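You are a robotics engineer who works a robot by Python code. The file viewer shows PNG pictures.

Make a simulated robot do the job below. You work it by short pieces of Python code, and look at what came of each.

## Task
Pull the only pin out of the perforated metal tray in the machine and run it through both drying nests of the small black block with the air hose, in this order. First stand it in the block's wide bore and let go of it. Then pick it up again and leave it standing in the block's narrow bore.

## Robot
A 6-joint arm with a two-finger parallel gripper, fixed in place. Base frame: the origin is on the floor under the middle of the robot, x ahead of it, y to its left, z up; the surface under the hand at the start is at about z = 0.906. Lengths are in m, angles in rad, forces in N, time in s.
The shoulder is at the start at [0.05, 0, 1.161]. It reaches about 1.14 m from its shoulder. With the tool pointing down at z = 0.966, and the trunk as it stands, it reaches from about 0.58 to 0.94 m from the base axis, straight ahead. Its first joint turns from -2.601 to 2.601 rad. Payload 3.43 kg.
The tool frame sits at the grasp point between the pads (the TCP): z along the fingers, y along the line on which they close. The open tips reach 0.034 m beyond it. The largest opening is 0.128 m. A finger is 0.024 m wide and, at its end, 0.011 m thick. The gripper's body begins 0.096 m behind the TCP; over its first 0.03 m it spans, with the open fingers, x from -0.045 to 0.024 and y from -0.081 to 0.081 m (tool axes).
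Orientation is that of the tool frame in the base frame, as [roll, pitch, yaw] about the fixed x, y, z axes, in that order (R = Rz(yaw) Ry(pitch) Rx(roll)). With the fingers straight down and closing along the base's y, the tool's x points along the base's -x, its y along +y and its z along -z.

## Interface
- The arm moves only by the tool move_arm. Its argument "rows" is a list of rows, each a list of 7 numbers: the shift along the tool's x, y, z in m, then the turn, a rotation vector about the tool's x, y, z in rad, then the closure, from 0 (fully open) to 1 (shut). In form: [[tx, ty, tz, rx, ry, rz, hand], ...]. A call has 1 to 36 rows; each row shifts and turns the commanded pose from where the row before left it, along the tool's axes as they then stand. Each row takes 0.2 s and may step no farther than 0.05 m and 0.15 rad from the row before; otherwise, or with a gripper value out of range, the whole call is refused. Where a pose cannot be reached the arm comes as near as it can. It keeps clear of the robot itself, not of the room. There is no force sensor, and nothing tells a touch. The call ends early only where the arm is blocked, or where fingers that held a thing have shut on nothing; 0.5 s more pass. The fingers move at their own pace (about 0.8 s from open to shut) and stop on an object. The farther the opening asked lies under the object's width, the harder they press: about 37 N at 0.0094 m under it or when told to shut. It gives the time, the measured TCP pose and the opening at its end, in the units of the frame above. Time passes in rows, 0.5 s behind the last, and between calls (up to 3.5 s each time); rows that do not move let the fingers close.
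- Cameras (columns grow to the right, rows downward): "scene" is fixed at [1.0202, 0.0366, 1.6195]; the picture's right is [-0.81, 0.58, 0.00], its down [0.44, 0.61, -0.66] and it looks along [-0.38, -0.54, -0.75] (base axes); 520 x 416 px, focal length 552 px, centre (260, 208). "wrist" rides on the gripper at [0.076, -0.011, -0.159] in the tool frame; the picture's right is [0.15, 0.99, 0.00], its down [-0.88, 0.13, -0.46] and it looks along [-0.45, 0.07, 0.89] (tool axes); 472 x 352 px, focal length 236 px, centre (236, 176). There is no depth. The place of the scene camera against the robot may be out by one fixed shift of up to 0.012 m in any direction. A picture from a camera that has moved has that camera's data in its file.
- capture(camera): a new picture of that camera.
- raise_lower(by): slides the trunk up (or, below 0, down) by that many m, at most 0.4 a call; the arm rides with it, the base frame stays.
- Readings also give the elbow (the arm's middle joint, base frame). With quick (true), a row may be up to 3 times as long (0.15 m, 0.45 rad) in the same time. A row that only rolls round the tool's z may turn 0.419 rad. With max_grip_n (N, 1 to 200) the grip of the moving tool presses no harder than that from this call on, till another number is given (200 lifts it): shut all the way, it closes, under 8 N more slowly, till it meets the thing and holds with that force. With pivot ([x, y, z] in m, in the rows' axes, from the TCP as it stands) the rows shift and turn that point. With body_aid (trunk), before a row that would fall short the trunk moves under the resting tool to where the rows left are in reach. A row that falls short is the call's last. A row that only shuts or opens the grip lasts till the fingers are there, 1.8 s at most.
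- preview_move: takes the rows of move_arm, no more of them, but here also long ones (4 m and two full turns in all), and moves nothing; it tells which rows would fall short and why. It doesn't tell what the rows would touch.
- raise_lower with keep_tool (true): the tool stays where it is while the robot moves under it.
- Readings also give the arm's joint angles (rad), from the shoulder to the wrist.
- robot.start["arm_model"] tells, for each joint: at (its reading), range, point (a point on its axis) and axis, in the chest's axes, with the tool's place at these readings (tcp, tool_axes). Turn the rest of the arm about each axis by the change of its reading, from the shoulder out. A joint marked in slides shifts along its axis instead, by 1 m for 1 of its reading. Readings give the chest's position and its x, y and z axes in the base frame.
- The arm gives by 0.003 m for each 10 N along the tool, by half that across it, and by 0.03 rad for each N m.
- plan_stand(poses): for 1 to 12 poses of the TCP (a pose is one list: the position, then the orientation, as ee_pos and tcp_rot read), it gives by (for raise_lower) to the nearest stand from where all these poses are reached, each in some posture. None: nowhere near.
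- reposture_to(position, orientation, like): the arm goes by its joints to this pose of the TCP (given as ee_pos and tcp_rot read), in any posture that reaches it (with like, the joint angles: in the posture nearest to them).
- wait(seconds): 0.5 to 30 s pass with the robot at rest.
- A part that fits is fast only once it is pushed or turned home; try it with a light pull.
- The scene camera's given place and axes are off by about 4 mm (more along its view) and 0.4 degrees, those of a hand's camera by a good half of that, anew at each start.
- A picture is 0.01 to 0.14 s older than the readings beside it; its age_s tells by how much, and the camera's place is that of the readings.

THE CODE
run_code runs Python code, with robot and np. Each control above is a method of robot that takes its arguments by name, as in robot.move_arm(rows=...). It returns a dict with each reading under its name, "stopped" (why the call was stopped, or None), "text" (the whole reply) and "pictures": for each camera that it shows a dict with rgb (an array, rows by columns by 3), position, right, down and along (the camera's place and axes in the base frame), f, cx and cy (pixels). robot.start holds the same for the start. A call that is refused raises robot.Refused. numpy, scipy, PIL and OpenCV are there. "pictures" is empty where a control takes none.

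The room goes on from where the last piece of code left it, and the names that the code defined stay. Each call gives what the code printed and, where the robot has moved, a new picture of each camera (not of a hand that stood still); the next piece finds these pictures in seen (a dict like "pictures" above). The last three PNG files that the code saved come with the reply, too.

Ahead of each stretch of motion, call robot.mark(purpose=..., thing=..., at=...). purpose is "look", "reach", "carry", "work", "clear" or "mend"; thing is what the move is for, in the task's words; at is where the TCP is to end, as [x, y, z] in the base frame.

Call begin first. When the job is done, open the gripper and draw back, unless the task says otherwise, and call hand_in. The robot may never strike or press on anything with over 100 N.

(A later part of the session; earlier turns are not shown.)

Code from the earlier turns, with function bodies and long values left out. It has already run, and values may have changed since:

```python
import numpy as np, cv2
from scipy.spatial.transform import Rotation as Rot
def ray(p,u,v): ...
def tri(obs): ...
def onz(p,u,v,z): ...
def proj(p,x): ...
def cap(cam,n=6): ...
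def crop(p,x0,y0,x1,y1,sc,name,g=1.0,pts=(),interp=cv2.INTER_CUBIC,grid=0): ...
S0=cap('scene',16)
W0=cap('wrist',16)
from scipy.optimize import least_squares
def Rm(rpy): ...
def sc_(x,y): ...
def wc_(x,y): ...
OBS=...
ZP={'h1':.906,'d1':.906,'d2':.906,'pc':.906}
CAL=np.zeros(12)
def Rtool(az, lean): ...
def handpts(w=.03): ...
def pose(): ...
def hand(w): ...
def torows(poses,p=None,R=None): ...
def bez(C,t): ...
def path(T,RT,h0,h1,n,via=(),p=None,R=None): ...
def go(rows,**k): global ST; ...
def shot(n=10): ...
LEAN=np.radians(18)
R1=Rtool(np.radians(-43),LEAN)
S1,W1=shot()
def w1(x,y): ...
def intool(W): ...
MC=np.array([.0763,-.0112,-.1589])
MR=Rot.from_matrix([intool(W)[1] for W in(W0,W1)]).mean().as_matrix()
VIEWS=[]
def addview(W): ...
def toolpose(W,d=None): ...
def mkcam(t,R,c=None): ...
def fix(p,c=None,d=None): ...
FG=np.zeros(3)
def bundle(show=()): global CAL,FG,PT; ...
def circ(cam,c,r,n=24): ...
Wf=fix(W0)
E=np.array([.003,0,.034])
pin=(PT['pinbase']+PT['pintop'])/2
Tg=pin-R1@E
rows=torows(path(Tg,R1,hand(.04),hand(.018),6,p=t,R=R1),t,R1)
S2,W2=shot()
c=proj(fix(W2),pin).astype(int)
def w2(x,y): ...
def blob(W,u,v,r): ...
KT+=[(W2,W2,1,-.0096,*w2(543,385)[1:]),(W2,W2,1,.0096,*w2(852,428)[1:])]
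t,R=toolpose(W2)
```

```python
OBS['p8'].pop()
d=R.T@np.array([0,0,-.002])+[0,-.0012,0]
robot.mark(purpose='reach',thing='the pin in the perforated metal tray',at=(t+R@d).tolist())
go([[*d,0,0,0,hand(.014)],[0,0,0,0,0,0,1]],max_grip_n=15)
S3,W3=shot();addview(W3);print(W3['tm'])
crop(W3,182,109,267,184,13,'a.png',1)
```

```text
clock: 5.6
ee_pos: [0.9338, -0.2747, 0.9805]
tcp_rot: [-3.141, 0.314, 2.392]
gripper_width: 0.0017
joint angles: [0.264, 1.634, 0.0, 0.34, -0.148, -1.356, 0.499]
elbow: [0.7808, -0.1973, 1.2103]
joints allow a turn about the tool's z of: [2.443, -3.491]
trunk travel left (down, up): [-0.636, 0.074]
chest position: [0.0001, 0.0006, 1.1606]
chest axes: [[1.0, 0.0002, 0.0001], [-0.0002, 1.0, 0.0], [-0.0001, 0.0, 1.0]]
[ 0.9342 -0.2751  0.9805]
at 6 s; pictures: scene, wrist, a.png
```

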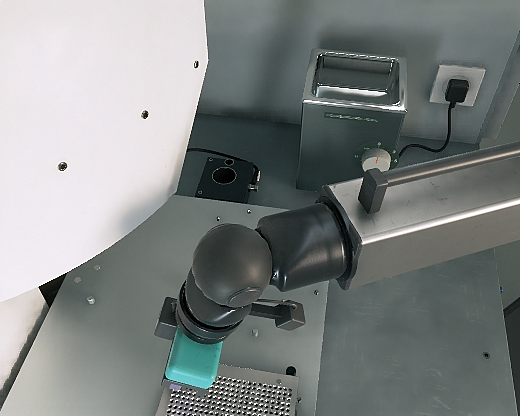

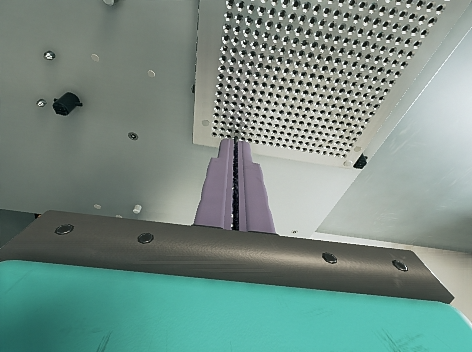

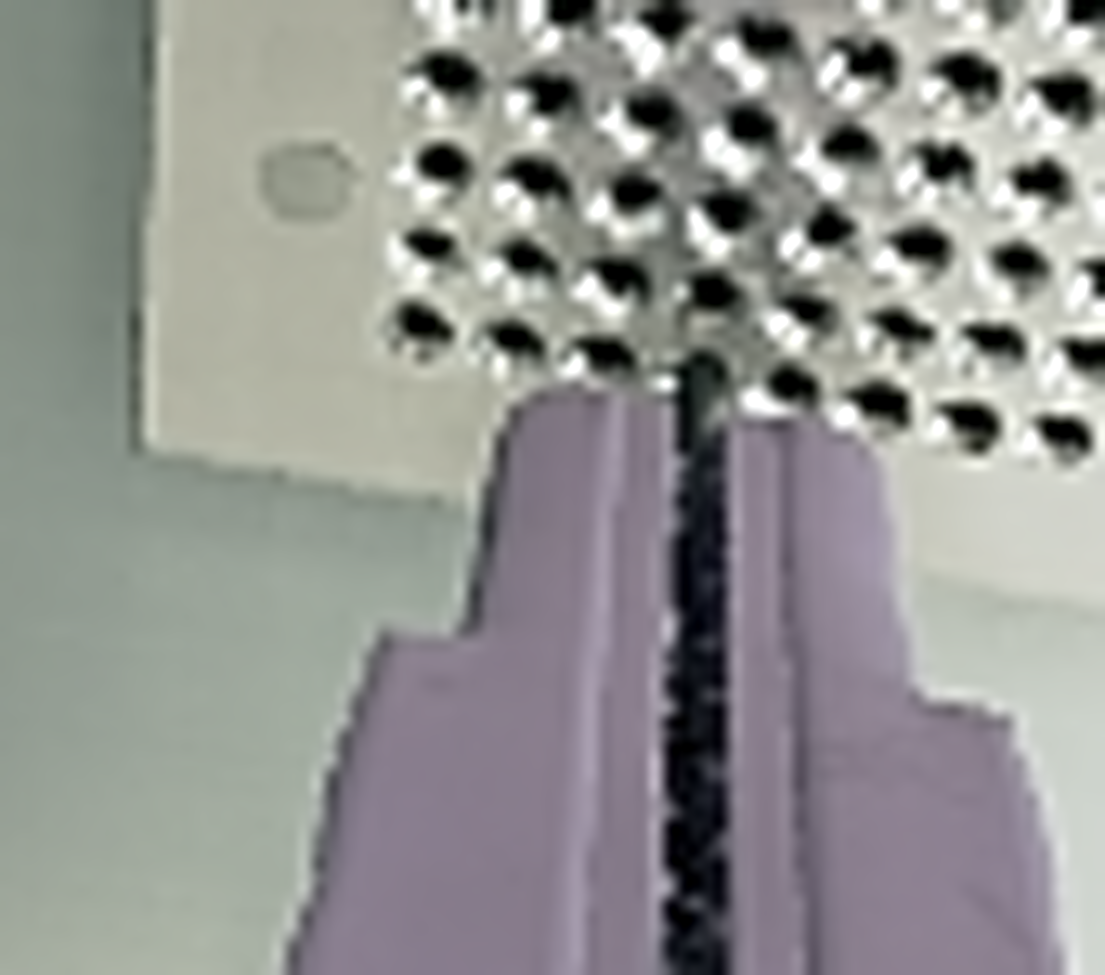

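```python
def box(x0,x1,y0,y1,z0,z1,n=4): return [[x,y,z] for x in np.linspace(x0,x1,n) for y in np.linspace(y0,y1,n) for z in np.linspace(z0,z1,n)]
HP=np.array(box(-.024,.024,-.066,.066,-.15,-.096)+box(-.047,-.024,-.016,.016,-.16,-.11,2)+box(.06,.105,-.032,.008,-.195,-.15,2)+
 [[.04*np.cos(a),.04*np.sin(a),z] for a in np.linspace(0,6.28,12) for z in(-.17,-.21,-.246,-.275)])
white=np.array([(-500,-500),(185,-500),(203,0),(208,62),(177,191),(150,216),(120,241),(66,274),(0,303),(-500,400)],np.float32)
def freemask(W):
    a=W['rgb'];m=np.ones(a.shape[:2],np.uint8)
    cv2.fillPoly(m,[np.array([(0,222),(40,205),(420,248),(472,300),(472,352),(0,352)])],0)
    m[(a[...,2]>a[...,1]+6)]=0;return m
FM=[(fix(W),freemask(W)) for W in(W0,W1,W2)]
Sf=fix(S0)
def isfree(X):
    if cv2.pointPolygonTest(white,tuple(map(float,proj(Sf,X))),False)<0: return True
    for c,m in FM:
        if (X-c['position'])@c['along']>.02:
            u,v=proj(c,X)
            if 0<=u<472 and 0<=v<352 and m[int(v),int(u)]: return True
    return False
bf=tri([(Sf,297,189),(fix(W0),201,4)])[0];br=onz(Sf,384,199.5,bf[2])
for h in(1.05,1.06,1.07,1.08):print(h,proj(Sf,[*bf[:2],h]),proj(Sf,[*br[:2],h]))
ZB=1.07
bath=np.array([onz(Sf,*q,ZB)[:2] for q in[(301,101),(408,111),(408,55),(311,47)]],np.float32);print(bf,br,bath)
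def bathd(X):
    d=-cv2.pointPolygonTest(bath*1000,(float(X[0]*1000),float(X[1]*1000)),True)/1000
    return np.hypot(max(d,0),max(X[2]-ZB,0))
def check(t,R):
    X=t+HP@R.T
    return sum(not isfree(x) for x in X),round(min(bathd(x) for x in X),3)
for k in('wide','narrow'):
  for ln in(10,18):
    for az in(-60,-75,-90,-100,-110):
        Rb=Rtool(np.radians(az),np.radians(ln))
        print(k,ln,az,[check(PT[k]+[0,0,h]-Rb@E,Rb) for h in(.003,.03,.06)])
```

```text
1.05 [302.9172 111.818 ] [403.5404 122.4465]
1.06 [303.2928 106.9225] [404.7826 117.546 ]
1.07 [303.6747 101.9443] [406.0463 112.5611]
1.08 [304.0632  96.8813] [407.332  107.4895]
[ 0.5558 -0.5136  0.8668] [ 0.4405 -0.3997  0.8668] [[ 0.5578 -0.5179]
 [ 0.4352 -0.4006]
 [ 0.3219 -0.5124]
 [ 0.4464 -0.6308]]
wide 10 -60 [(0, np.float64(0.029)), (0, np.float64(0.039)), (3, np.float64(0.063))]
wide 10 -75 [(0, np.float64(0.051)), (0, np.float64(0.055)), (4, np.float64(0.06))]
wide 10 -90 [(1, np.float64(0.049)), (4, np.float64(0.05)), (9, np.float64(0.055))]
wide 10 -100 [(4, np.float64(0.054)), (10, np.float64(0.054)), (15, np.float64(0.057))]
wide 10 -110 [(8, np.float64(0.061)), (11, np.float64(0.061)), (14, np.float64(0.064))]
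wide 18 -60 [(0, np.float64(0.026)), (0, np.float64(0.033)), (0, np.float64(0.05))]
wide 18 -75 [(0, np.float64(0.03)), (0, np.float64(0.037)), (0, np.float64(0.044))]
wide 18 -90 [(1, np.float64(0.043)), (2, np.float64(0.043)), (7, np.float64(0.045))]
wide 18 -100 [(3, np.float64(0.054)), (6, np.float64(0.054)), (12, np.float64(0.055))]
wide 18 -110 [(11, np.float64(0.061)), (18, np.float64(0.061)), (19, np.float64(0.064))]
narrow 10 -60 [(0, np.float64(0.0)), (0, np.float64(0.027)), (0, np.float64(0.057))]
narrow 10 -75 [(0, np.float64(0.028)), (0, np.float64(0.038)), (0, np.float64(0.059))]
narrow 10 -90 [(0, np.float64(0.045)), (0, np.float64(0.047)), (0, np.float64(0.052))]
narrow 10 -100 [(0, np.float64(0.044)), (0, np.float64(0.046)), (2, np.float64(0.051))]
narrow 10 -110 [(3, np.float64(0.046)), (6, np.float64(0.048)), (10, np.float64(0.052))]
narrow 18 -60 [(0, np.float64(0.0)), (0, np.float64(0.007)), (0, np.float64(0.037))]
narrow 18 -75 [(0, np.float64(0.022)), (0, np.float64(0.03)), (0, np.float64(0.043))]
narrow 18 -90 [(0, np.float64(0.026)), (0, np.float64(0.033)), (0, np.float64(0.039))]
narrow 18 -100 [(0, np.float64(0.032)), (0, np.float64(0.035)), (0, np.float64(0.04))]
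narrow 18 -110 [(0, np.float64(0.044)), (1, np.float64(0.044)), (2, np.float64(0.046))]
at 6 s; pictures: none, as the robot has not moved
```

```python
t,R=toolpose(W3)
T4=t+[0,0,.045]
robot.mark(purpose='work',thing='pull the pin out of the perforated metal tray',at=T4.tolist())
go(torows(path(T4,R,1,1,7,p=t,R=R),t,R))
S4,W4=shot();addview(W4);print(W4['tm'])
crop(W4,205,105,265,160,17,'a.png',1)
crop(S4,140,330,240,416,10,'b.png',1)
```

```text
clock: 7.3
ee_pos: [0.9351, -0.2736, 1.0265]
tcp_rot: [-3.141, 0.314, 2.392]
gripper_width: 0.0018
joint angles: [0.264, 1.686, 0.0, 0.344, -0.147, -1.408, 0.49]
elbow: [0.7826, -0.1974, 1.2481]
joints allow a turn about the tool's z of: [2.443, -3.491]
trunk travel left (down, up): [-0.636, 0.074]
chest position: [0.0002, 0.0006, 1.1606]
chest axes: [[1.0, 0.0001, 0.0], [-0.0001, 1.0, 0.0], [0.0, 0.0, 1.0]]
[ 0.9344 -0.2744  1.0263]
at 7 s; pictures: scene, wrist, a.png, b.png
```

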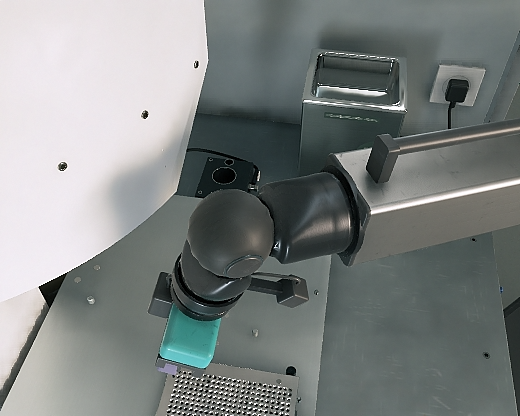

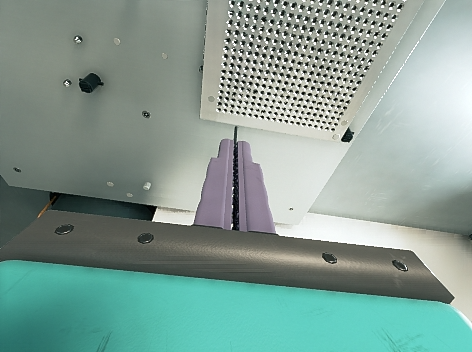

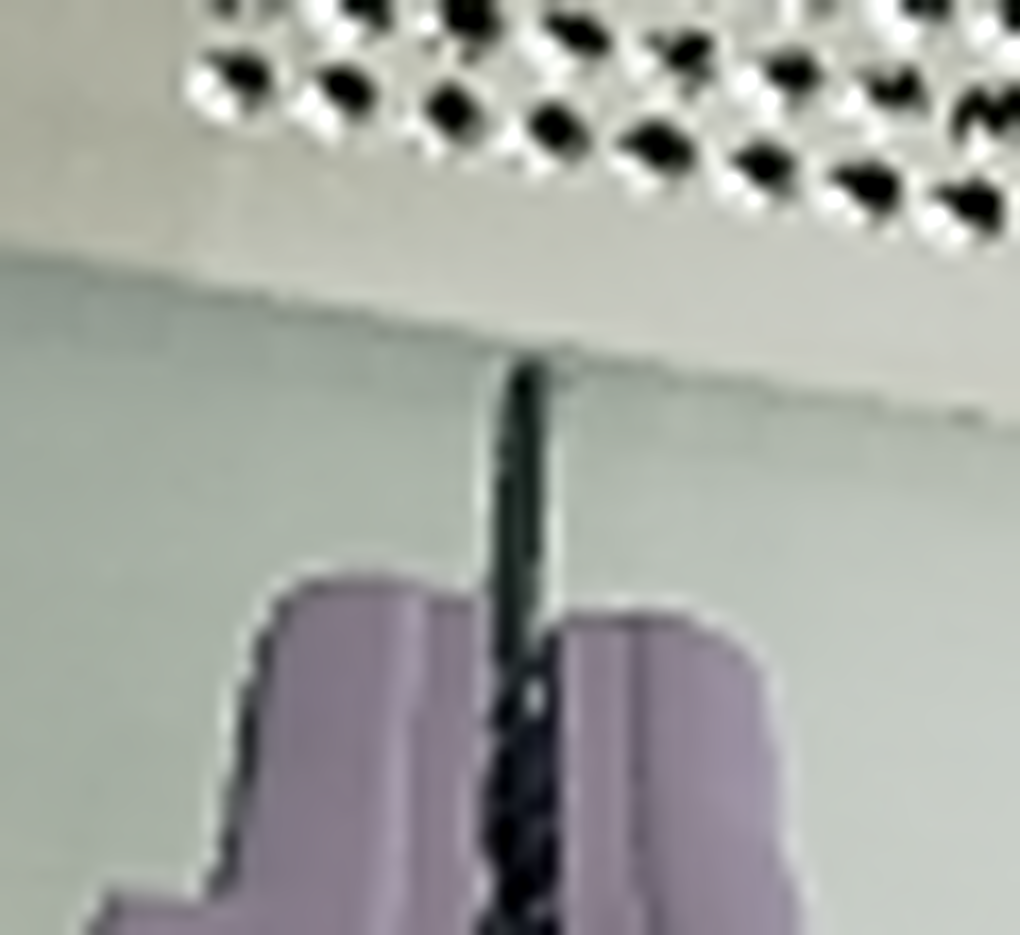

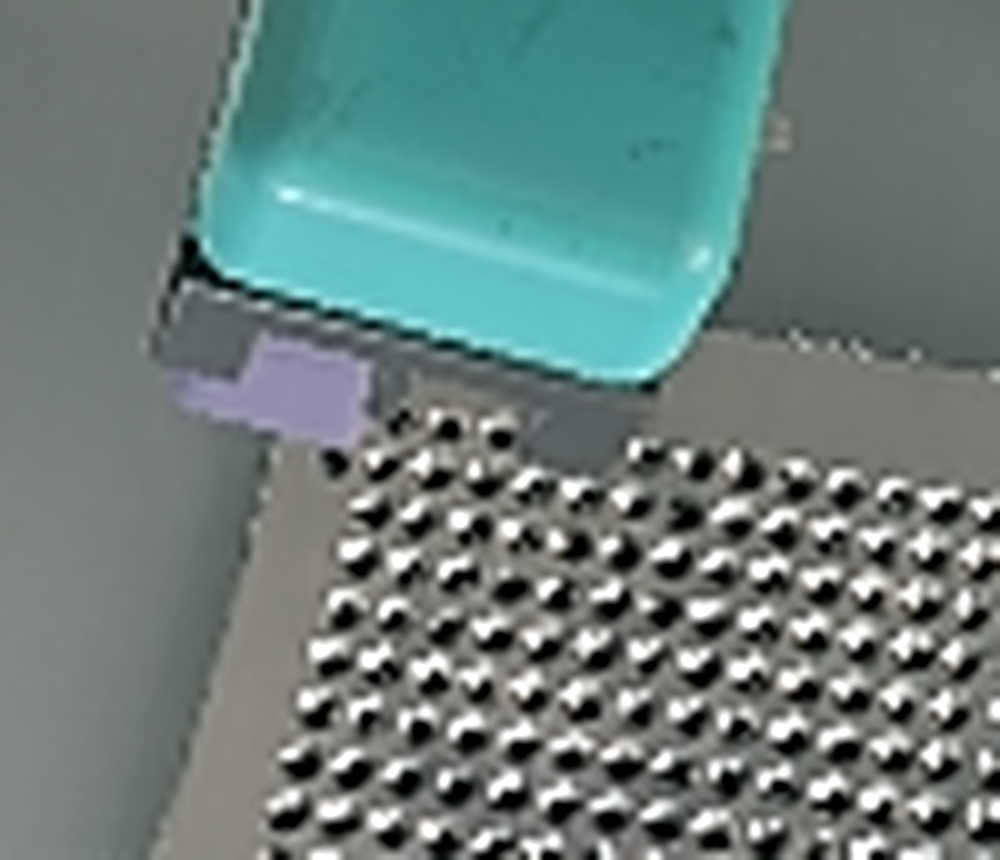

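```python
TC=mkcam(np.zeros(3),np.eye(3))
E=np.array([.0022,0,.034]);DP=np.array([np.sin(LEAN),0,np.cos(LEAN)])
for l in(.018,.03,.035,.038,.04,.042,.045): print(l,proj(TC,E+l*DP),proj(TC,E+l*DP+[.001,0,0]))
t,R=toolpose(W4)
AZ=np.radians(-80);u=np.array([np.cos(AZ),np.sin(AZ),0])
R5=Rtool(AZ,np.radians(14))
T5=PT['wide']+u*.008+[0,0,.02]-R5@(E+.039*DP)
via=[t+[-.12,0,.0],T5+[.02,.12,.04]]
pa=path(T5,R5,1,1,17,via,t,R)
for q,Q,h in pa: print(q,q+Q@(E+.04*DP),check(q,Q))
rows=torows(pa,t,R);print(np.linalg.norm(np.array(rows)[:,:3],axis=1).max())
print(robot.preview_move(rows=rows)['text'])
```

```text
0.018 [235.2889 138.3508] [235.44   137.3293]
0.03 [235.8886 130.9768] [236.0353 129.9785]
0.035 [236.1256 128.0628] [236.2705 127.074 ]
0.038 [236.2644 126.3565] [236.4082 125.3733]
0.04 [236.3555 125.236 ] [236.4986 124.2565]
0.042 [236.4455 124.1287] [236.588  123.1529]
0.045 [236.5786 122.4924] [236.7201 121.5221]
[ 0.9308 -0.2745  1.0263] [ 0.9369 -0.2802  0.9533] (0, np.float64(0.373))
[ 0.9206 -0.2753  1.0264] [ 0.9265 -0.281   0.9533] (0, np.float64(0.365))
[ 0.9046 -0.2784  1.0265] [ 0.9103 -0.284   0.9534] (0, np.float64(0.352))
[ 0.8838 -0.2855  1.0267] [ 0.8892 -0.2911  0.9536] (0, np.float64(0.334))
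[ 0.8594 -0.2981  1.027 ] [ 0.8643 -0.3036  0.9538] (0, np.float64(0.31))
[ 0.8324 -0.3171  1.0272] [ 0.8368 -0.3225  0.954 ] (0, np.float64(0.279))
[ 0.8043 -0.3423  1.0271] [ 0.8083 -0.3476  0.9538] (0, np.float64(0.243))
[ 0.7766 -0.373   1.0264] [ 0.78   -0.3781  0.9531] (0, np.float64(0.204))
[ 0.7505 -0.4074  1.0249] [ 0.7535 -0.4123  0.9516] (0, np.float64(0.165))
[ 0.7273 -0.4436  1.0224] [ 0.7298 -0.4482  0.9491] (0, np.float64(0.129))
[ 0.7079 -0.4792  1.0189] [ 0.7099 -0.4835  0.9455] (0, np.float64(0.097))
[ 0.6926 -0.5122  1.0144] [ 0.6942 -0.5163  0.941 ] (0, np.float64(0.072))
[ 0.6815 -0.5409  1.0093] [ 0.6828 -0.5447  0.9359] (0, np.float64(0.054))
[ 0.6742 -0.5641  1.0041] [ 0.6752 -0.5677  0.9307] (4, np.float64(0.049))
[ 0.6699 -0.5812  0.9996] [ 0.6707 -0.5846  0.9261] (6, np.float64(0.052))
[ 0.6678 -0.5917  0.9964] [ 0.6684 -0.595   0.9229] (5, np.float64(0.056))
[ 0.6671 -0.5953  0.9952] [ 0.6677 -0.5986  0.9218] (3, np.float64(0.057))
0.04321023107734053
every row is in reach
at 7 s; pictures: scene, wrist
```

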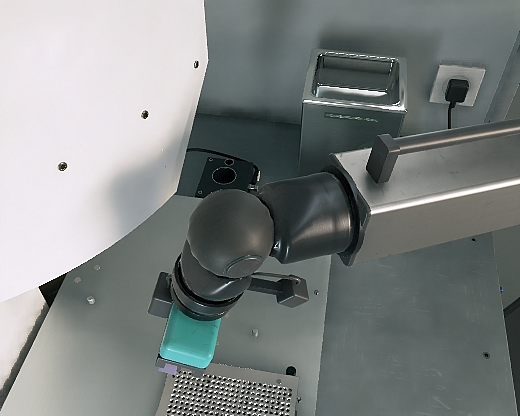

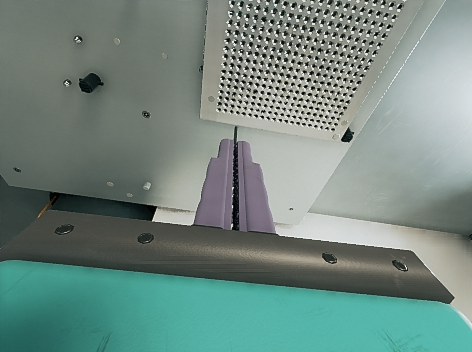

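```python
T5=PT['wide']+u*.006+[0,0,.014]-R5@(E+.038*DP)
via=[t+[-.12,0,.0],T5+[.02,.12,.05]]
rows=torows(path(T5,R5,1,1,17,via,t,R),t,R)
robot.mark(purpose='carry',thing="the pin, to the block's wide bore",at=(T5+[0,-.008,-.047]).tolist())
go(rows)
S5,W5=shot(16);addview(W5);print(W5['tm'],T5)
Wf=fix(W5)
crop(W5,170,55,300,185,8,'a.png',.5,[proj(Wf,PT[k]) for k in PT])
t,R=toolpose(W5)
crop(S5,190,110,270,200,11,'b.png',.5,[proj(Sf,t+R@(E+l*DP)) for l in(0,.038)])
```

```text
clock: 11.0
ee_pos: [0.6654, -0.5954, 0.9883]
tcp_rot: [3.138, 0.248, 1.747]
gripper_width: 0.0018
joint angles: [0.724, 1.651, 0.0, 0.29, -0.152, -1.456, 0.672]
elbow: [0.5785, -0.4713, 1.2196]
joints allow a turn about the tool's z of: [2.269, -3.665]
trunk travel left (down, up): [-0.636, 0.074]
chest position: [0.0001, 0.0006, 1.1606]
chest axes: [[1.0, 0.0001, 0.0], [-0.0001, 1.0, 0.0], [0.0, 0.0, 1.0]]
[ 0.6658 -0.5948  0.9884] [ 0.6668 -0.5933  0.9882]
at 11 s; pictures: scene, wrist, a.png, b.png
```

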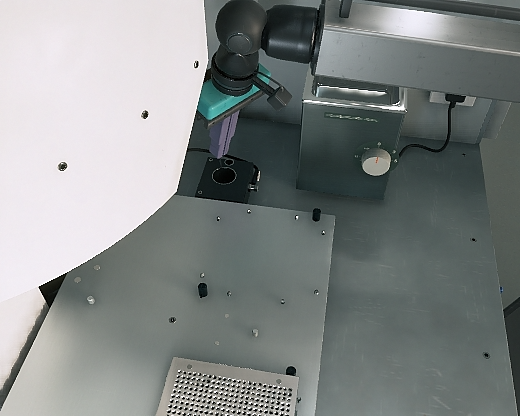

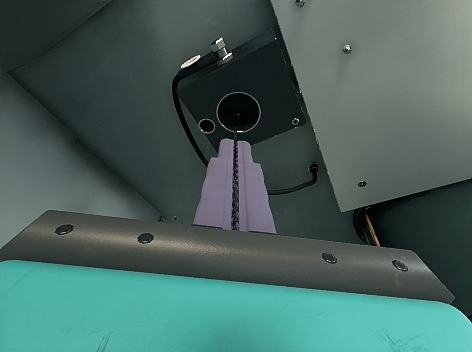

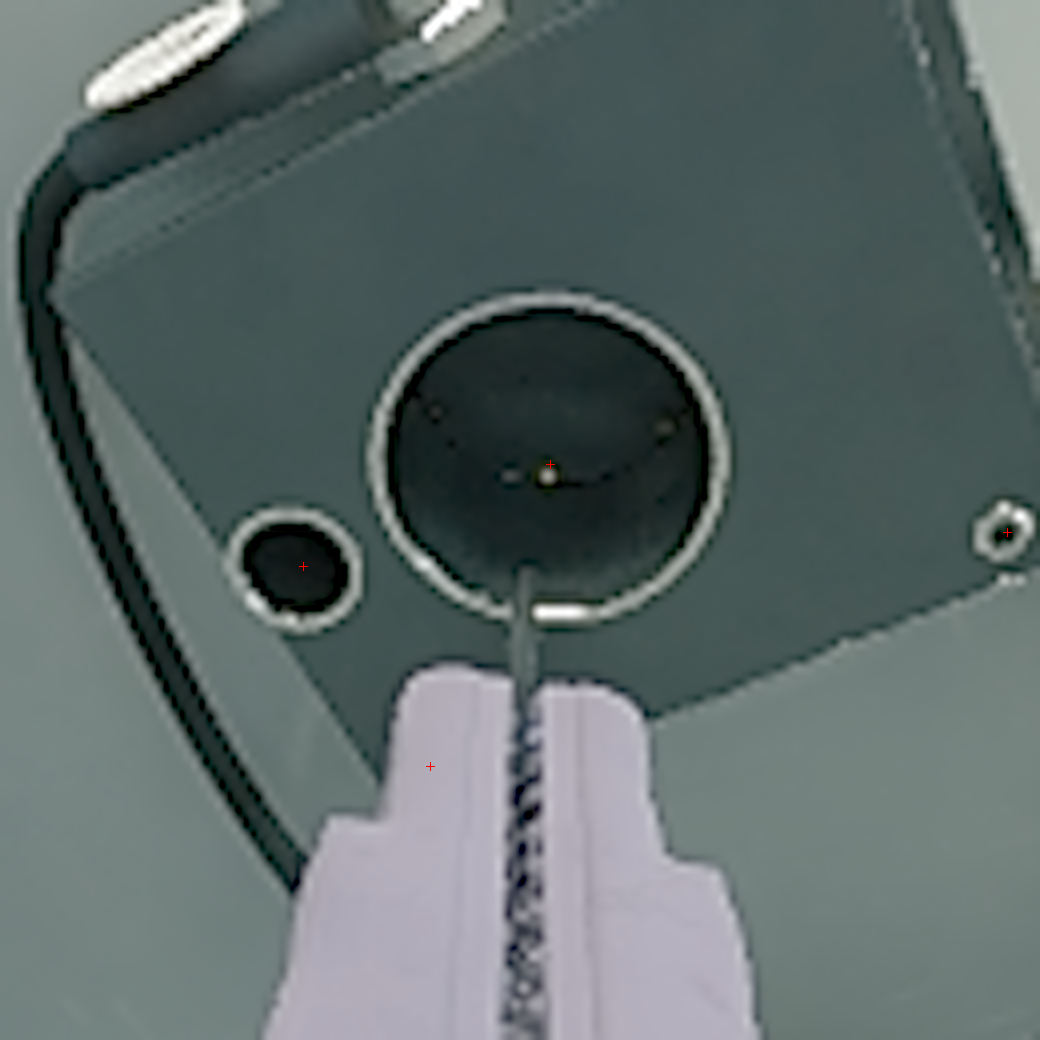

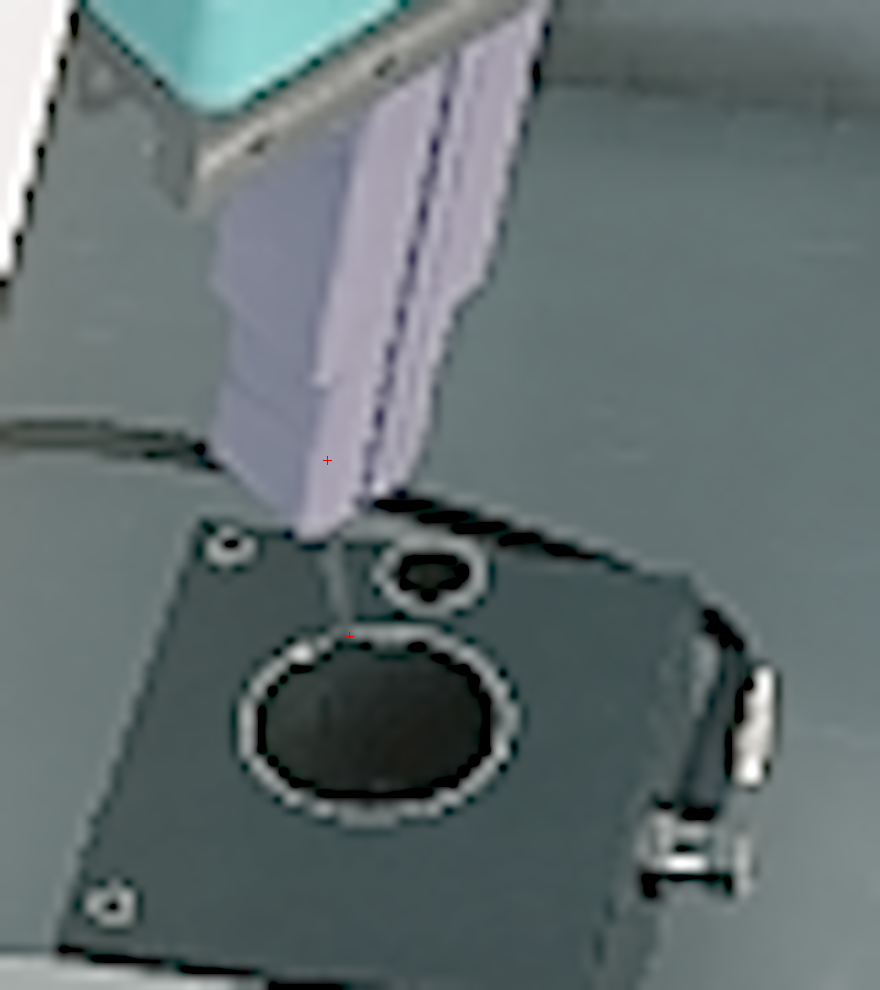

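```python
from scipy.ndimage import map_coordinates
from scipy.optimize import minimize
def ringfit(W,c,r,ex=None):
    cam=fix(W);g=np.minimum(W['rgb'].mean(2),150)
    def f(x):
        q=np.array(circ(cam,[c[0]+x[0]/1e3,c[1]+x[1]/1e3,c[2]],r+x[2]/1e3,120))-.5
        if ex is not None: q=q[ex]
        return -map_coordinates(g,[q[:,1],q[:,0]],order=3).mean()
    o=minimize(f,[0,0,0],method='Nelder-Mead',options=dict(initial_simplex=np.vstack([np.zeros(3),np.eye(3)*.5]),xatol=.01,fatol=.01))
    C=np.array([c[0]+o.x[0]/1e3,c[1]+o.x[1]/1e3,c[2]]);print('ring',o.x[:2],r*1e3+o.x[2])
    return (W,*proj(cam,C))
for k,r in(('wide',.0212),('narrow',.0078)):
    OBS[k]=[ringfit(W,PT[k],r) for W in(S0,W0,W5)]
OBS['scr2'].append((W5,170+1004/8,55+533/8))
bundle(['wide','narrow','scr1','scr2'])
Sf=fix(S0);Wf=fix(W5)
print('dotA',tri([(fix(W0),120+440/18,40+584/18),(Wf,170+547/8,55+476/8)]))
print('dotB',tri([(fix(W0),120+567/18,40+747/18),(Wf,170+665/8,55+428/8)]))
W5b=cap('wrist',40)
def crop2(p,x0,y0,x1,y1,sc,name,lo,hi,pts=()):
    crop(dict(rgb=(p['rgb']-lo)/(hi-lo)*255),x0,y0,x1,y1,sc,name,1,pts)
crop2(W5b,195,85,267,140,16,'a.png',0,22)
crop2(W5b,195,85,267,140,16,'b.png',0,22,circ(Wf,PT['wide'],.0203,36)+circ(Wf,PT['wide']-[0,0,.033],.0203,36)+circ(Wf,PT['narrow'],.007,16))
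S5b=cap('scene',40)
crop2(S5b,208,152,240,190,26,'c.png',0,90)
```

```text
ring [ 0.2226 -0.4074] 21.68637563109198
ring [0.597  0.1314] 21.7868284605939
ring [-0.041  -0.6242] 21.90133983269438
ring [-0.1279 -0.3703] 8.242061221753387
ring [0.015  0.0162] 8.13940628609728
ring [-0.784  -0.8751] 8.235479432308717
cal [ 0.0088 -0.0073  0.0011 -0.0039  0.0072  0.0052  0.0007  0.0025 -0.0019
  0.0019 -0.0041  0.0057] [ 0.0004  0.0008 -0.0001] cost 20.94760474922711
[[ 0.0001  0.0003  0.0001 -0.0001 -0.0002  0.    ]
 [ 0.0001 -0.0003  0.0006 -0.0005  0.0002  0.0005]
 [-0.0005 -0.0001 -0.0001  0.0004 -0.0002 -0.0005]
 [-0.      0.      0.      0.     -0.     -0.    ]
 [-0.      0.      0.     -0.      0.      0.    ]
 [ 0.0002  0.0001 -0.0002  0.     -0.0001 -0.    ]]
wide [ 0.6663 -0.5905  0.904 ] [[0.1, 0.0], [-0.1, -0.0], [0.0, -0.0]]
narrow [ 0.6393 -0.6151  0.9042] [[0.1, -0.0], [-0.1, -0.0], [0.1, -0.0]]
scr1 [ 0.6642 -0.64    0.9046] [[0.1, 0.0], [-0.0, 0.0]]
scr2 [ 0.7244 -0.5798  0.9046] [[-0.0, -0.0], [0.2, 0.1], [-0.1, 0.0]]
[[0.2, 0.0], [-0.0, -0.4], [-0.3, -0.0], [-0.3, -0.1], [0.0, -0.2], [-0.1, -0.4], [-0.3, 0.1], [0.2, -0.1], [0.4, -0.2], [0.0, 0.2], [0.2, 0.2]]
dotA (array([ 0.6702, -0.6045,  0.8776]), [0.0002, 0.0002])
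dotB (array([ 0.6839, -0.5931,  0.8754]), [0.0002, 0.0002])
at 11 s; pictures: a.png, b.png, c.png
```

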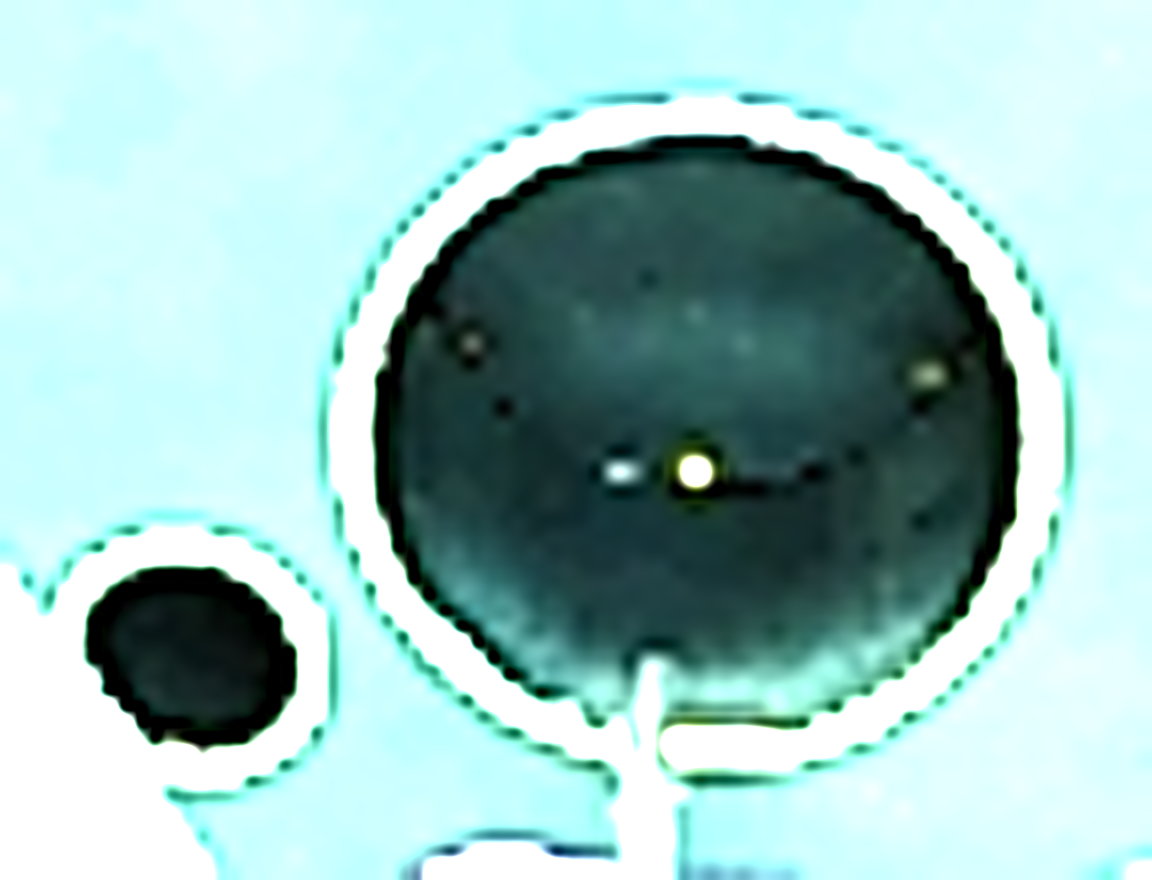

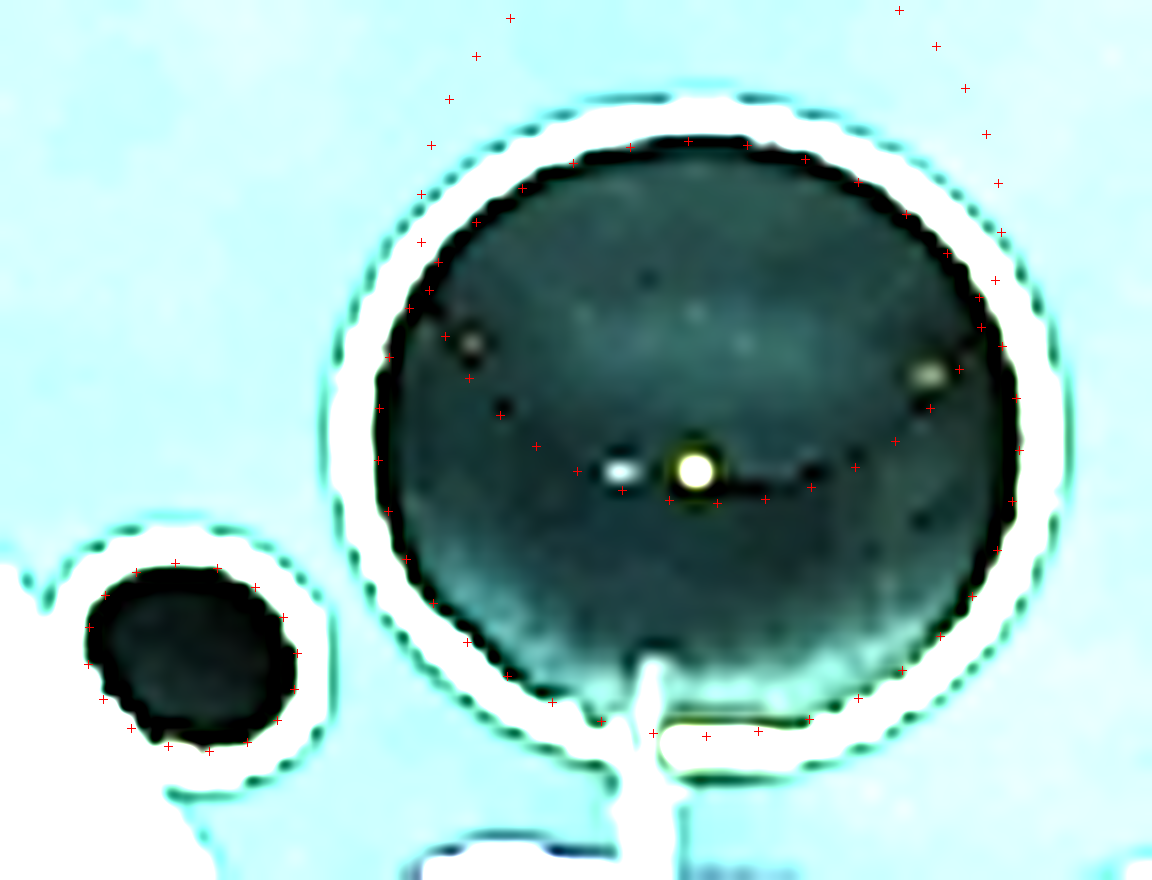

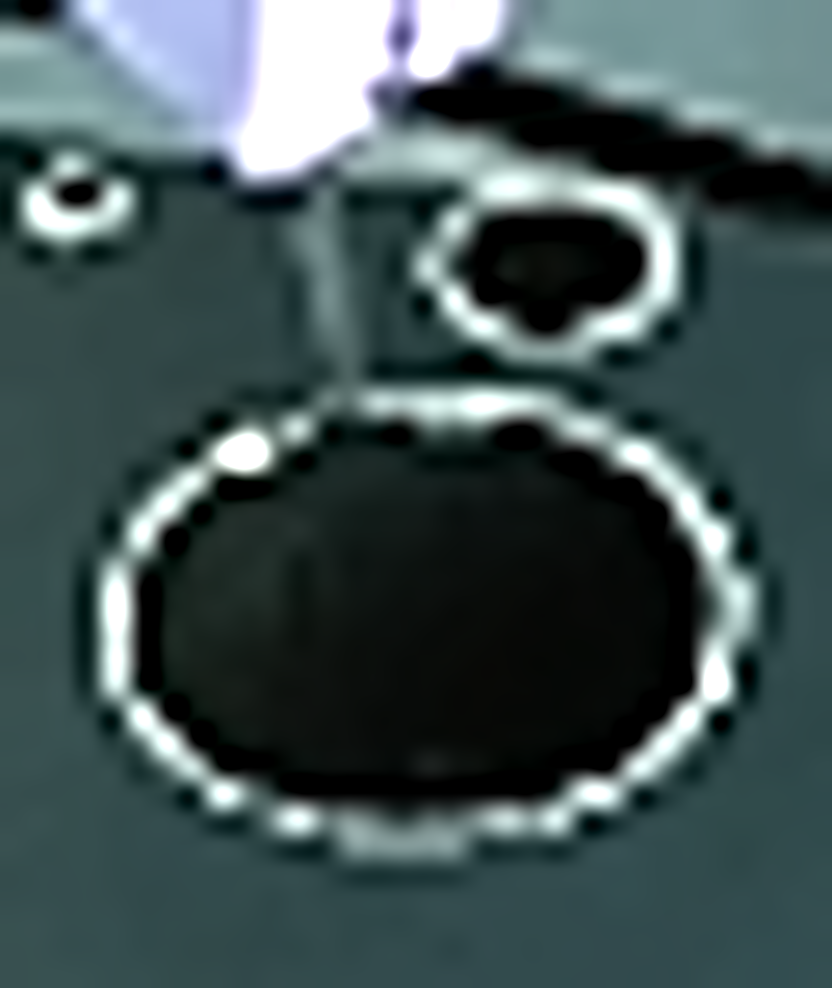

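```python
C=PT['wide'];W0f=fix(W0)
def a5(x,y):return np.array([195+x/16,85+y/16])
def a0(x,y):return np.array([120+x/18,40+y/18])
D=[(Wf,-1,a5(470,343)),(Wf,0,a5(695,470)),(Wf,1,a5(929,374)),(W0f,-1,a0(478,388)),(W0f,0,a0(440,584)),(W0f,1,a0(567,747))]
f=lambda x:np.concatenate([proj(c,C+[x[0]*np.cos(x[2]+k*x[3]),x[0]*np.sin(x[2]+k*x[3]),-x[1]])-q for c,k,q in D])
o=least_squares(f,[.017,.03,-1.3,1.05],x_scale=[.001,.001,.1,.1]);print(o.x,np.degrees(o.x[2:]),o.fun)
F=[(Wf,a5(*q)) for q in[(432,300),(504,407),(620,470),(750,488),(812,471),(856,456),(921,406),(975,340)]]+[(W0f,a0(*q)) for q in[(455,385),(428,440),(408,500),(405,540),(450,665),(490,705)]]
f=lambda x:np.array([np.linalg.norm(onz(c,*q,C[2]-x[1])[:2]-C[:2])-x[0] for c,q in F])*1e3
o=least_squares(f,[.02,.03],x_scale=.001);print(o.x,o.fun)
for r in(.02,.0205,.021):
    o=least_squares(lambda x:f([r,x[0]]),[.03],x_scale=.001);print(r,o.x,o.fun)
t,R=toolpose(W5)
X,e=tri([(Sf,208+345/26,152+400/26),(Wf,*a5(652,660))]);print(X,e,R.T@(X-t))
# ring profile
g=W5b['rgb'].mean(2)
for r in np.arange(.019,.0245,.0005):
    q=np.array(circ(Wf,C,r,72))-.5;v=map_coordinates(g,[q[:,1],q[:,0]],order=1);print(round(r,4),[int(np.median(np.roll(v,-i)[:12])) for i in(68,14,32,50)])
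t3,R3=toolpose(W2)
for k in('pinbase','pintop'):print(k,PT[k],R3.T@(PT[k]-t3)-d)
```

```text
[ 0.0191  0.0354 -1.3081  1.0363] [-74.9498  59.3769] [ 0.3262 -0.3136 -0.0171  0.1272  0.0161 -0.4201 -0.4995  0.0439 -0.7283
 -0.1818 -0.2027 -0.2763]
[0.0204 0.0355] [ 0.3895  0.1956 -0.3133  0.1132 -0.0728  0.2568  0.1426  0.4327 -0.2432
 -0.8146 -0.2466  0.1161  0.272  -0.2279]
0.02 [0.0344] [ 0.5638  0.1856 -0.4369 -0.0223 -0.1726  0.1952  0.1781  0.5928 -0.05
 -0.7061 -0.202   0.1373  0.3024 -0.156 ]
0.0205 [0.0357] [ 0.3561  0.198  -0.2891  0.1398 -0.0531  0.2691  0.1362  0.4021 -0.2808
 -0.8358 -0.2554  0.1118  0.2659 -0.242 ]
0.021 [0.037] [ 0.1608  0.2157 -0.1426  0.2996  0.0665  0.3455  0.1017  0.2233 -0.506
 -0.9628 -0.3091  0.0848  0.2285 -0.3269]
[ 0.6664 -0.5982  0.9184] [0.0007, 0.0007] [ 0.0138 -0.0004  0.0686]
0.019 [2, 4, 2, 18]
0.0195 [1, 2, 1, 20]
0.02 [3, 3, 2, 27]
0.0205 [21, 13, 9, 34]
0.021 [58, 44, 43, 56]
0.0215 [86, 82, 88, 85]
0.022 [89, 73, 86, 92]
0.0225 [66, 43, 61, 62]
0.023 [34, 25, 35, 40]
0.0235 [21, 21, 20, 24]
0.024 [22, 22, 21, 17]
0.0245 [24, 24, 23, 19]
pinbase [ 0.9405 -0.2802  0.9298] [0.008  0.0001 0.0514]
pintop [ 0.9406 -0.2805  0.9667] [-0.0037 -0.      0.0163]
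at 11 s; pictures: none, as the robot has not moved
```

```python
R6=Rtool(AZ,np.radians(8))
T6=C+u*.0182+[0,0,.0018]-R6@E
pa=path(T6,R6,1,1,10,[T6+[0,0,.025]-u*.005],t,R)
for q,Q,h in pa:
    b=q+Q@(E+.037*DP)-C;e=q+Q@E-C
    print(round(b@u,4),round(b[2],4),round(e@u,4),round(e[2],4),check(q,Q))
robot.mark(purpose='carry',thing="the pin, to stand in the block's wide bore",at=T6.tolist())
go(torows(pa,t,R))
S6,W6=shot(24);addview(W6);print(W6['tm'],T6)
Wf=fix(W6)
crop(W6,180,85,280,175,11,'a.png',.45,circ(Wf,C,.0218,24)+circ(Wf,PT['narrow'],.0082,12))
crop(S6,190,130,270,210,11,'b.png',.5)
```

```text
0.008 0.0124 0.0106 0.0493 (3, np.float64(0.055))
0.0084 0.0088 0.0113 0.0457 (3, np.float64(0.056))
0.009 0.0035 0.0123 0.0404 (2, np.float64(0.057))
0.0096 -0.003 0.0135 0.0338 (1, np.float64(0.059))
0.0102 -0.0101 0.0147 0.0266 (1, np.float64(0.061))
0.0108 -0.0173 0.0158 0.0193 (3, np.float64(0.063))
0.0112 -0.024 0.0168 0.0126 (3, np.float64(0.064))
0.0115 -0.0295 0.0175 0.007 (4, np.float64(0.066))
0.0117 -0.0333 0.018 0.0032 (3, np.float64(0.065))
0.0118 -0.0346 0.0182 0.0018 (3, np.float64(0.065))
clock: 13.5
ee_pos: [0.6693, -0.6053, 0.9406]
tcp_rot: [-3.136, 0.136, 1.742]
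gripper_width: 0.0018
joint angles: [0.749, 1.599, 0.0, 0.321, -0.087, -1.494, 0.654]
elbow: [0.5952, -0.504, 1.1826]
joints allow a turn about the tool's z of: [2.269, -3.665]
trunk travel left (down, up): [-0.636, 0.074]
chest position: [0.0001, 0.0006, 1.1606]
chest axes: [[1.0, 0.0001, 0.0001], [-0.0001, 1.0, 0.0], [-0.0001, 0.0, 1.0]]
[ 0.6694 -0.6049  0.9405] [ 0.669  -0.6059  0.9398]
at 13 s; pictures: scene, wrist, a.png, b.png
```

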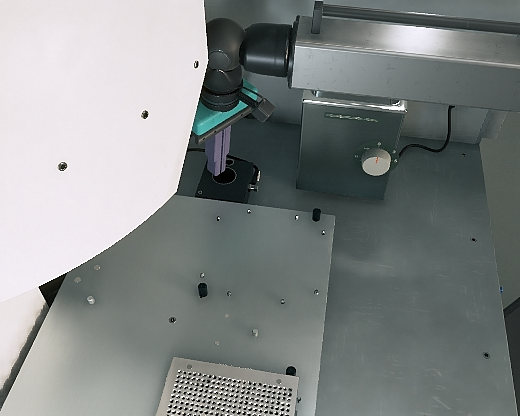

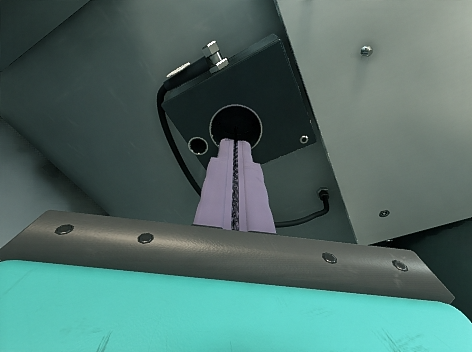

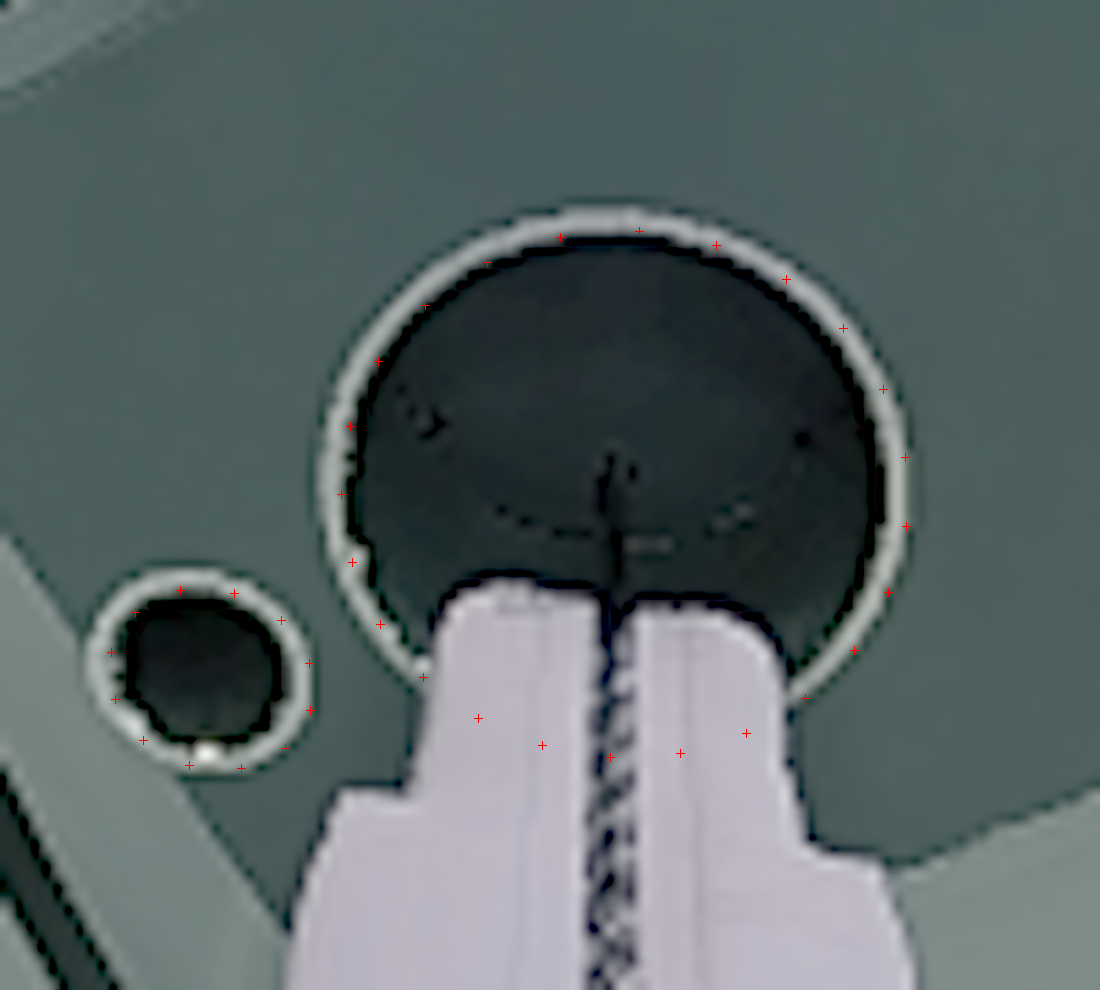

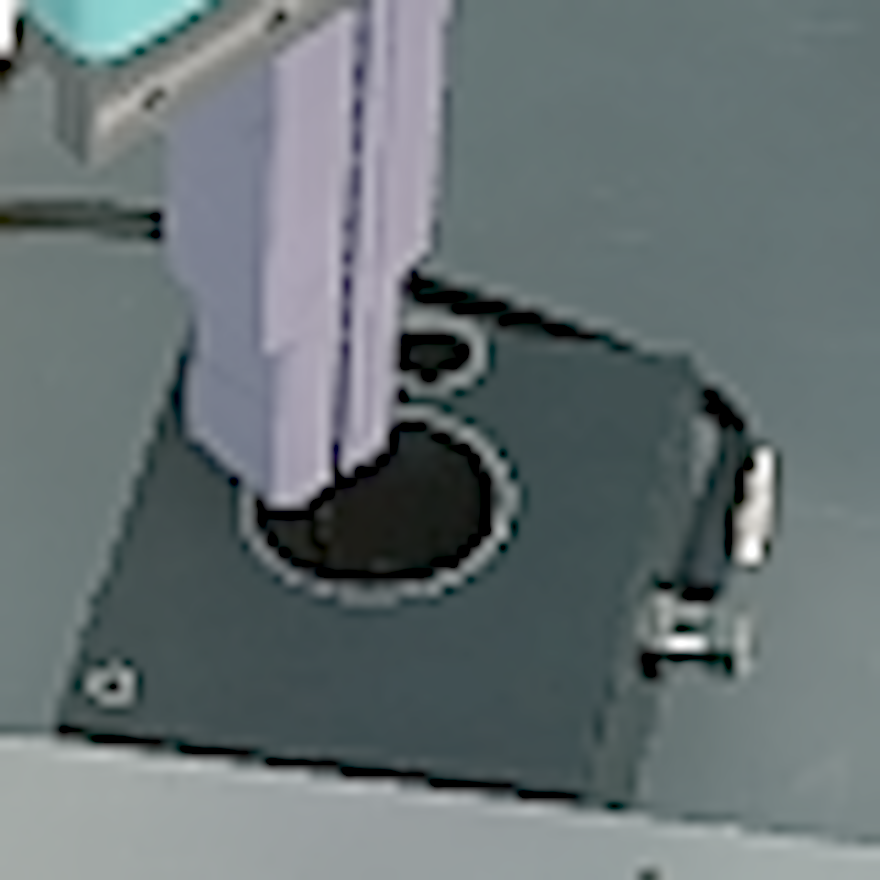

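```python
def vis(W,c,r):
    q=np.array(circ(fix(W),c,r,120)).astype(int);a=W['rgb']
    m=cv2.dilate(((a[...,2]>a[...,1]+10)&(a[...,2]>40)).astype(np.uint8),np.ones((7,7),np.uint8))
    return m[q[:,1],q[:,0]]==0
def addrings(W):
    for k,r in(('wide',.0218),('narrow',.0082),('scr2',.0032)):
        v=vis(W,PT[k],r)
        if v.mean()>.55: OBS[k].append(ringfit(W,PT[k],r,v))
addrings(W6)
print(proj(fix(W6),PT['p1']),proj(fix(W5),PT['p1']))
bundle(['wide','narrow','scr2'])
C=PT['wide'];t,R=toolpose(W6);Wf=fix(W6);Sf=fix(S0);w=np.cross([0,0,1],u)
for l in(0,.037):
    b=t+R@(E+l*DP)-C;print(l,b@u,b@w,b[2])
for x in(-.012,.012):
    for y in(-.0125,.0125):
        b=t+R@[x,y,.034]-C;print('corner',np.hypot(*b[:2]),b[2])
W6b=cap('wrist',50)
crop2(W6b,185,100,267,160,14,'a.png',0,12)
crop2(W6b,185,100,267,160,14,'b.png',0,12,circ(Wf,C-[0,0,.036],.0206,36)+[proj(Wf,t+R@(E+.037*DP))])
```

```text
ring [-0.9198  0.4411] 21.801812603287416
ring [-0.9982  0.5265] 8.24534785716627
ring [-0.951   0.7008] 2.8512663848981337
[367.1574  53.1692] [346.9341  50.305 ]
cal [ 0.0095 -0.0075  0.001  -0.0035  0.0079  0.0044  0.0006  0.0025 -0.002
  0.0018 -0.0035  0.0064] [ 0.0004  0.0008 -0.0001] cost 21.93069671511939
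[[ 0.0001  0.0005  0.0001  0.     -0.0001 -0.0001]
 [ 0.     -0.0003  0.0006 -0.0005  0.0002  0.0005]
 [-0.0005 -0.0001 -0.0001  0.0004 -0.0002 -0.0005]
 [ 0.      0.     -0.      0.     -0.      0.    ]
 [ 0.      0.      0.     -0.     -0.     -0.    ]
 [-0.0001  0.0002 -0.0002  0.0001  0.      0.    ]
 [ 0.0006 -0.0003  0.     -0.     -0.0001 -0.0001]]
wide [ 0.666  -0.5903  0.904 ] [[0.0, -0.0], [-0.1, -0.0], [0.0, 0.0], [0.0, -0.0]]
narrow [ 0.6389 -0.6148  0.9042] [[0.1, -0.0], [-0.1, -0.1], [0.0, -0.0], [0.1, 0.0]]
scr2 [ 0.724  -0.5795  0.9046] [[-0.0, -0.0], [0.2, 0.1], [-0.0, -0.0], [-0.0, 0.1]]
[[0.2, 0.1], [-0.0, -0.4], [-0.3, -0.1], [-0.3, -0.1], [-0.0, -0.2], [-0.1, -0.4], [-0.3, 0.1], [0.2, -0.1], [0.4, -0.2], [0.0, 0.2], [0.1, 0.2]]
0 0.017852491539592574 0.001076765622309787 0.00253745080226242
0.037 0.011311707117644475 0.00090463073368655 -0.033879420407737504
corner 0.03386005134525234 0.0045408932333982355
corner 0.03472516938443608 0.004397851905255101
corner 0.013950841330199372 0.0012756733454022395
corner 0.015906796117261944 0.0011326320172591053
at 13 s; pictures: a.png, b.png
```

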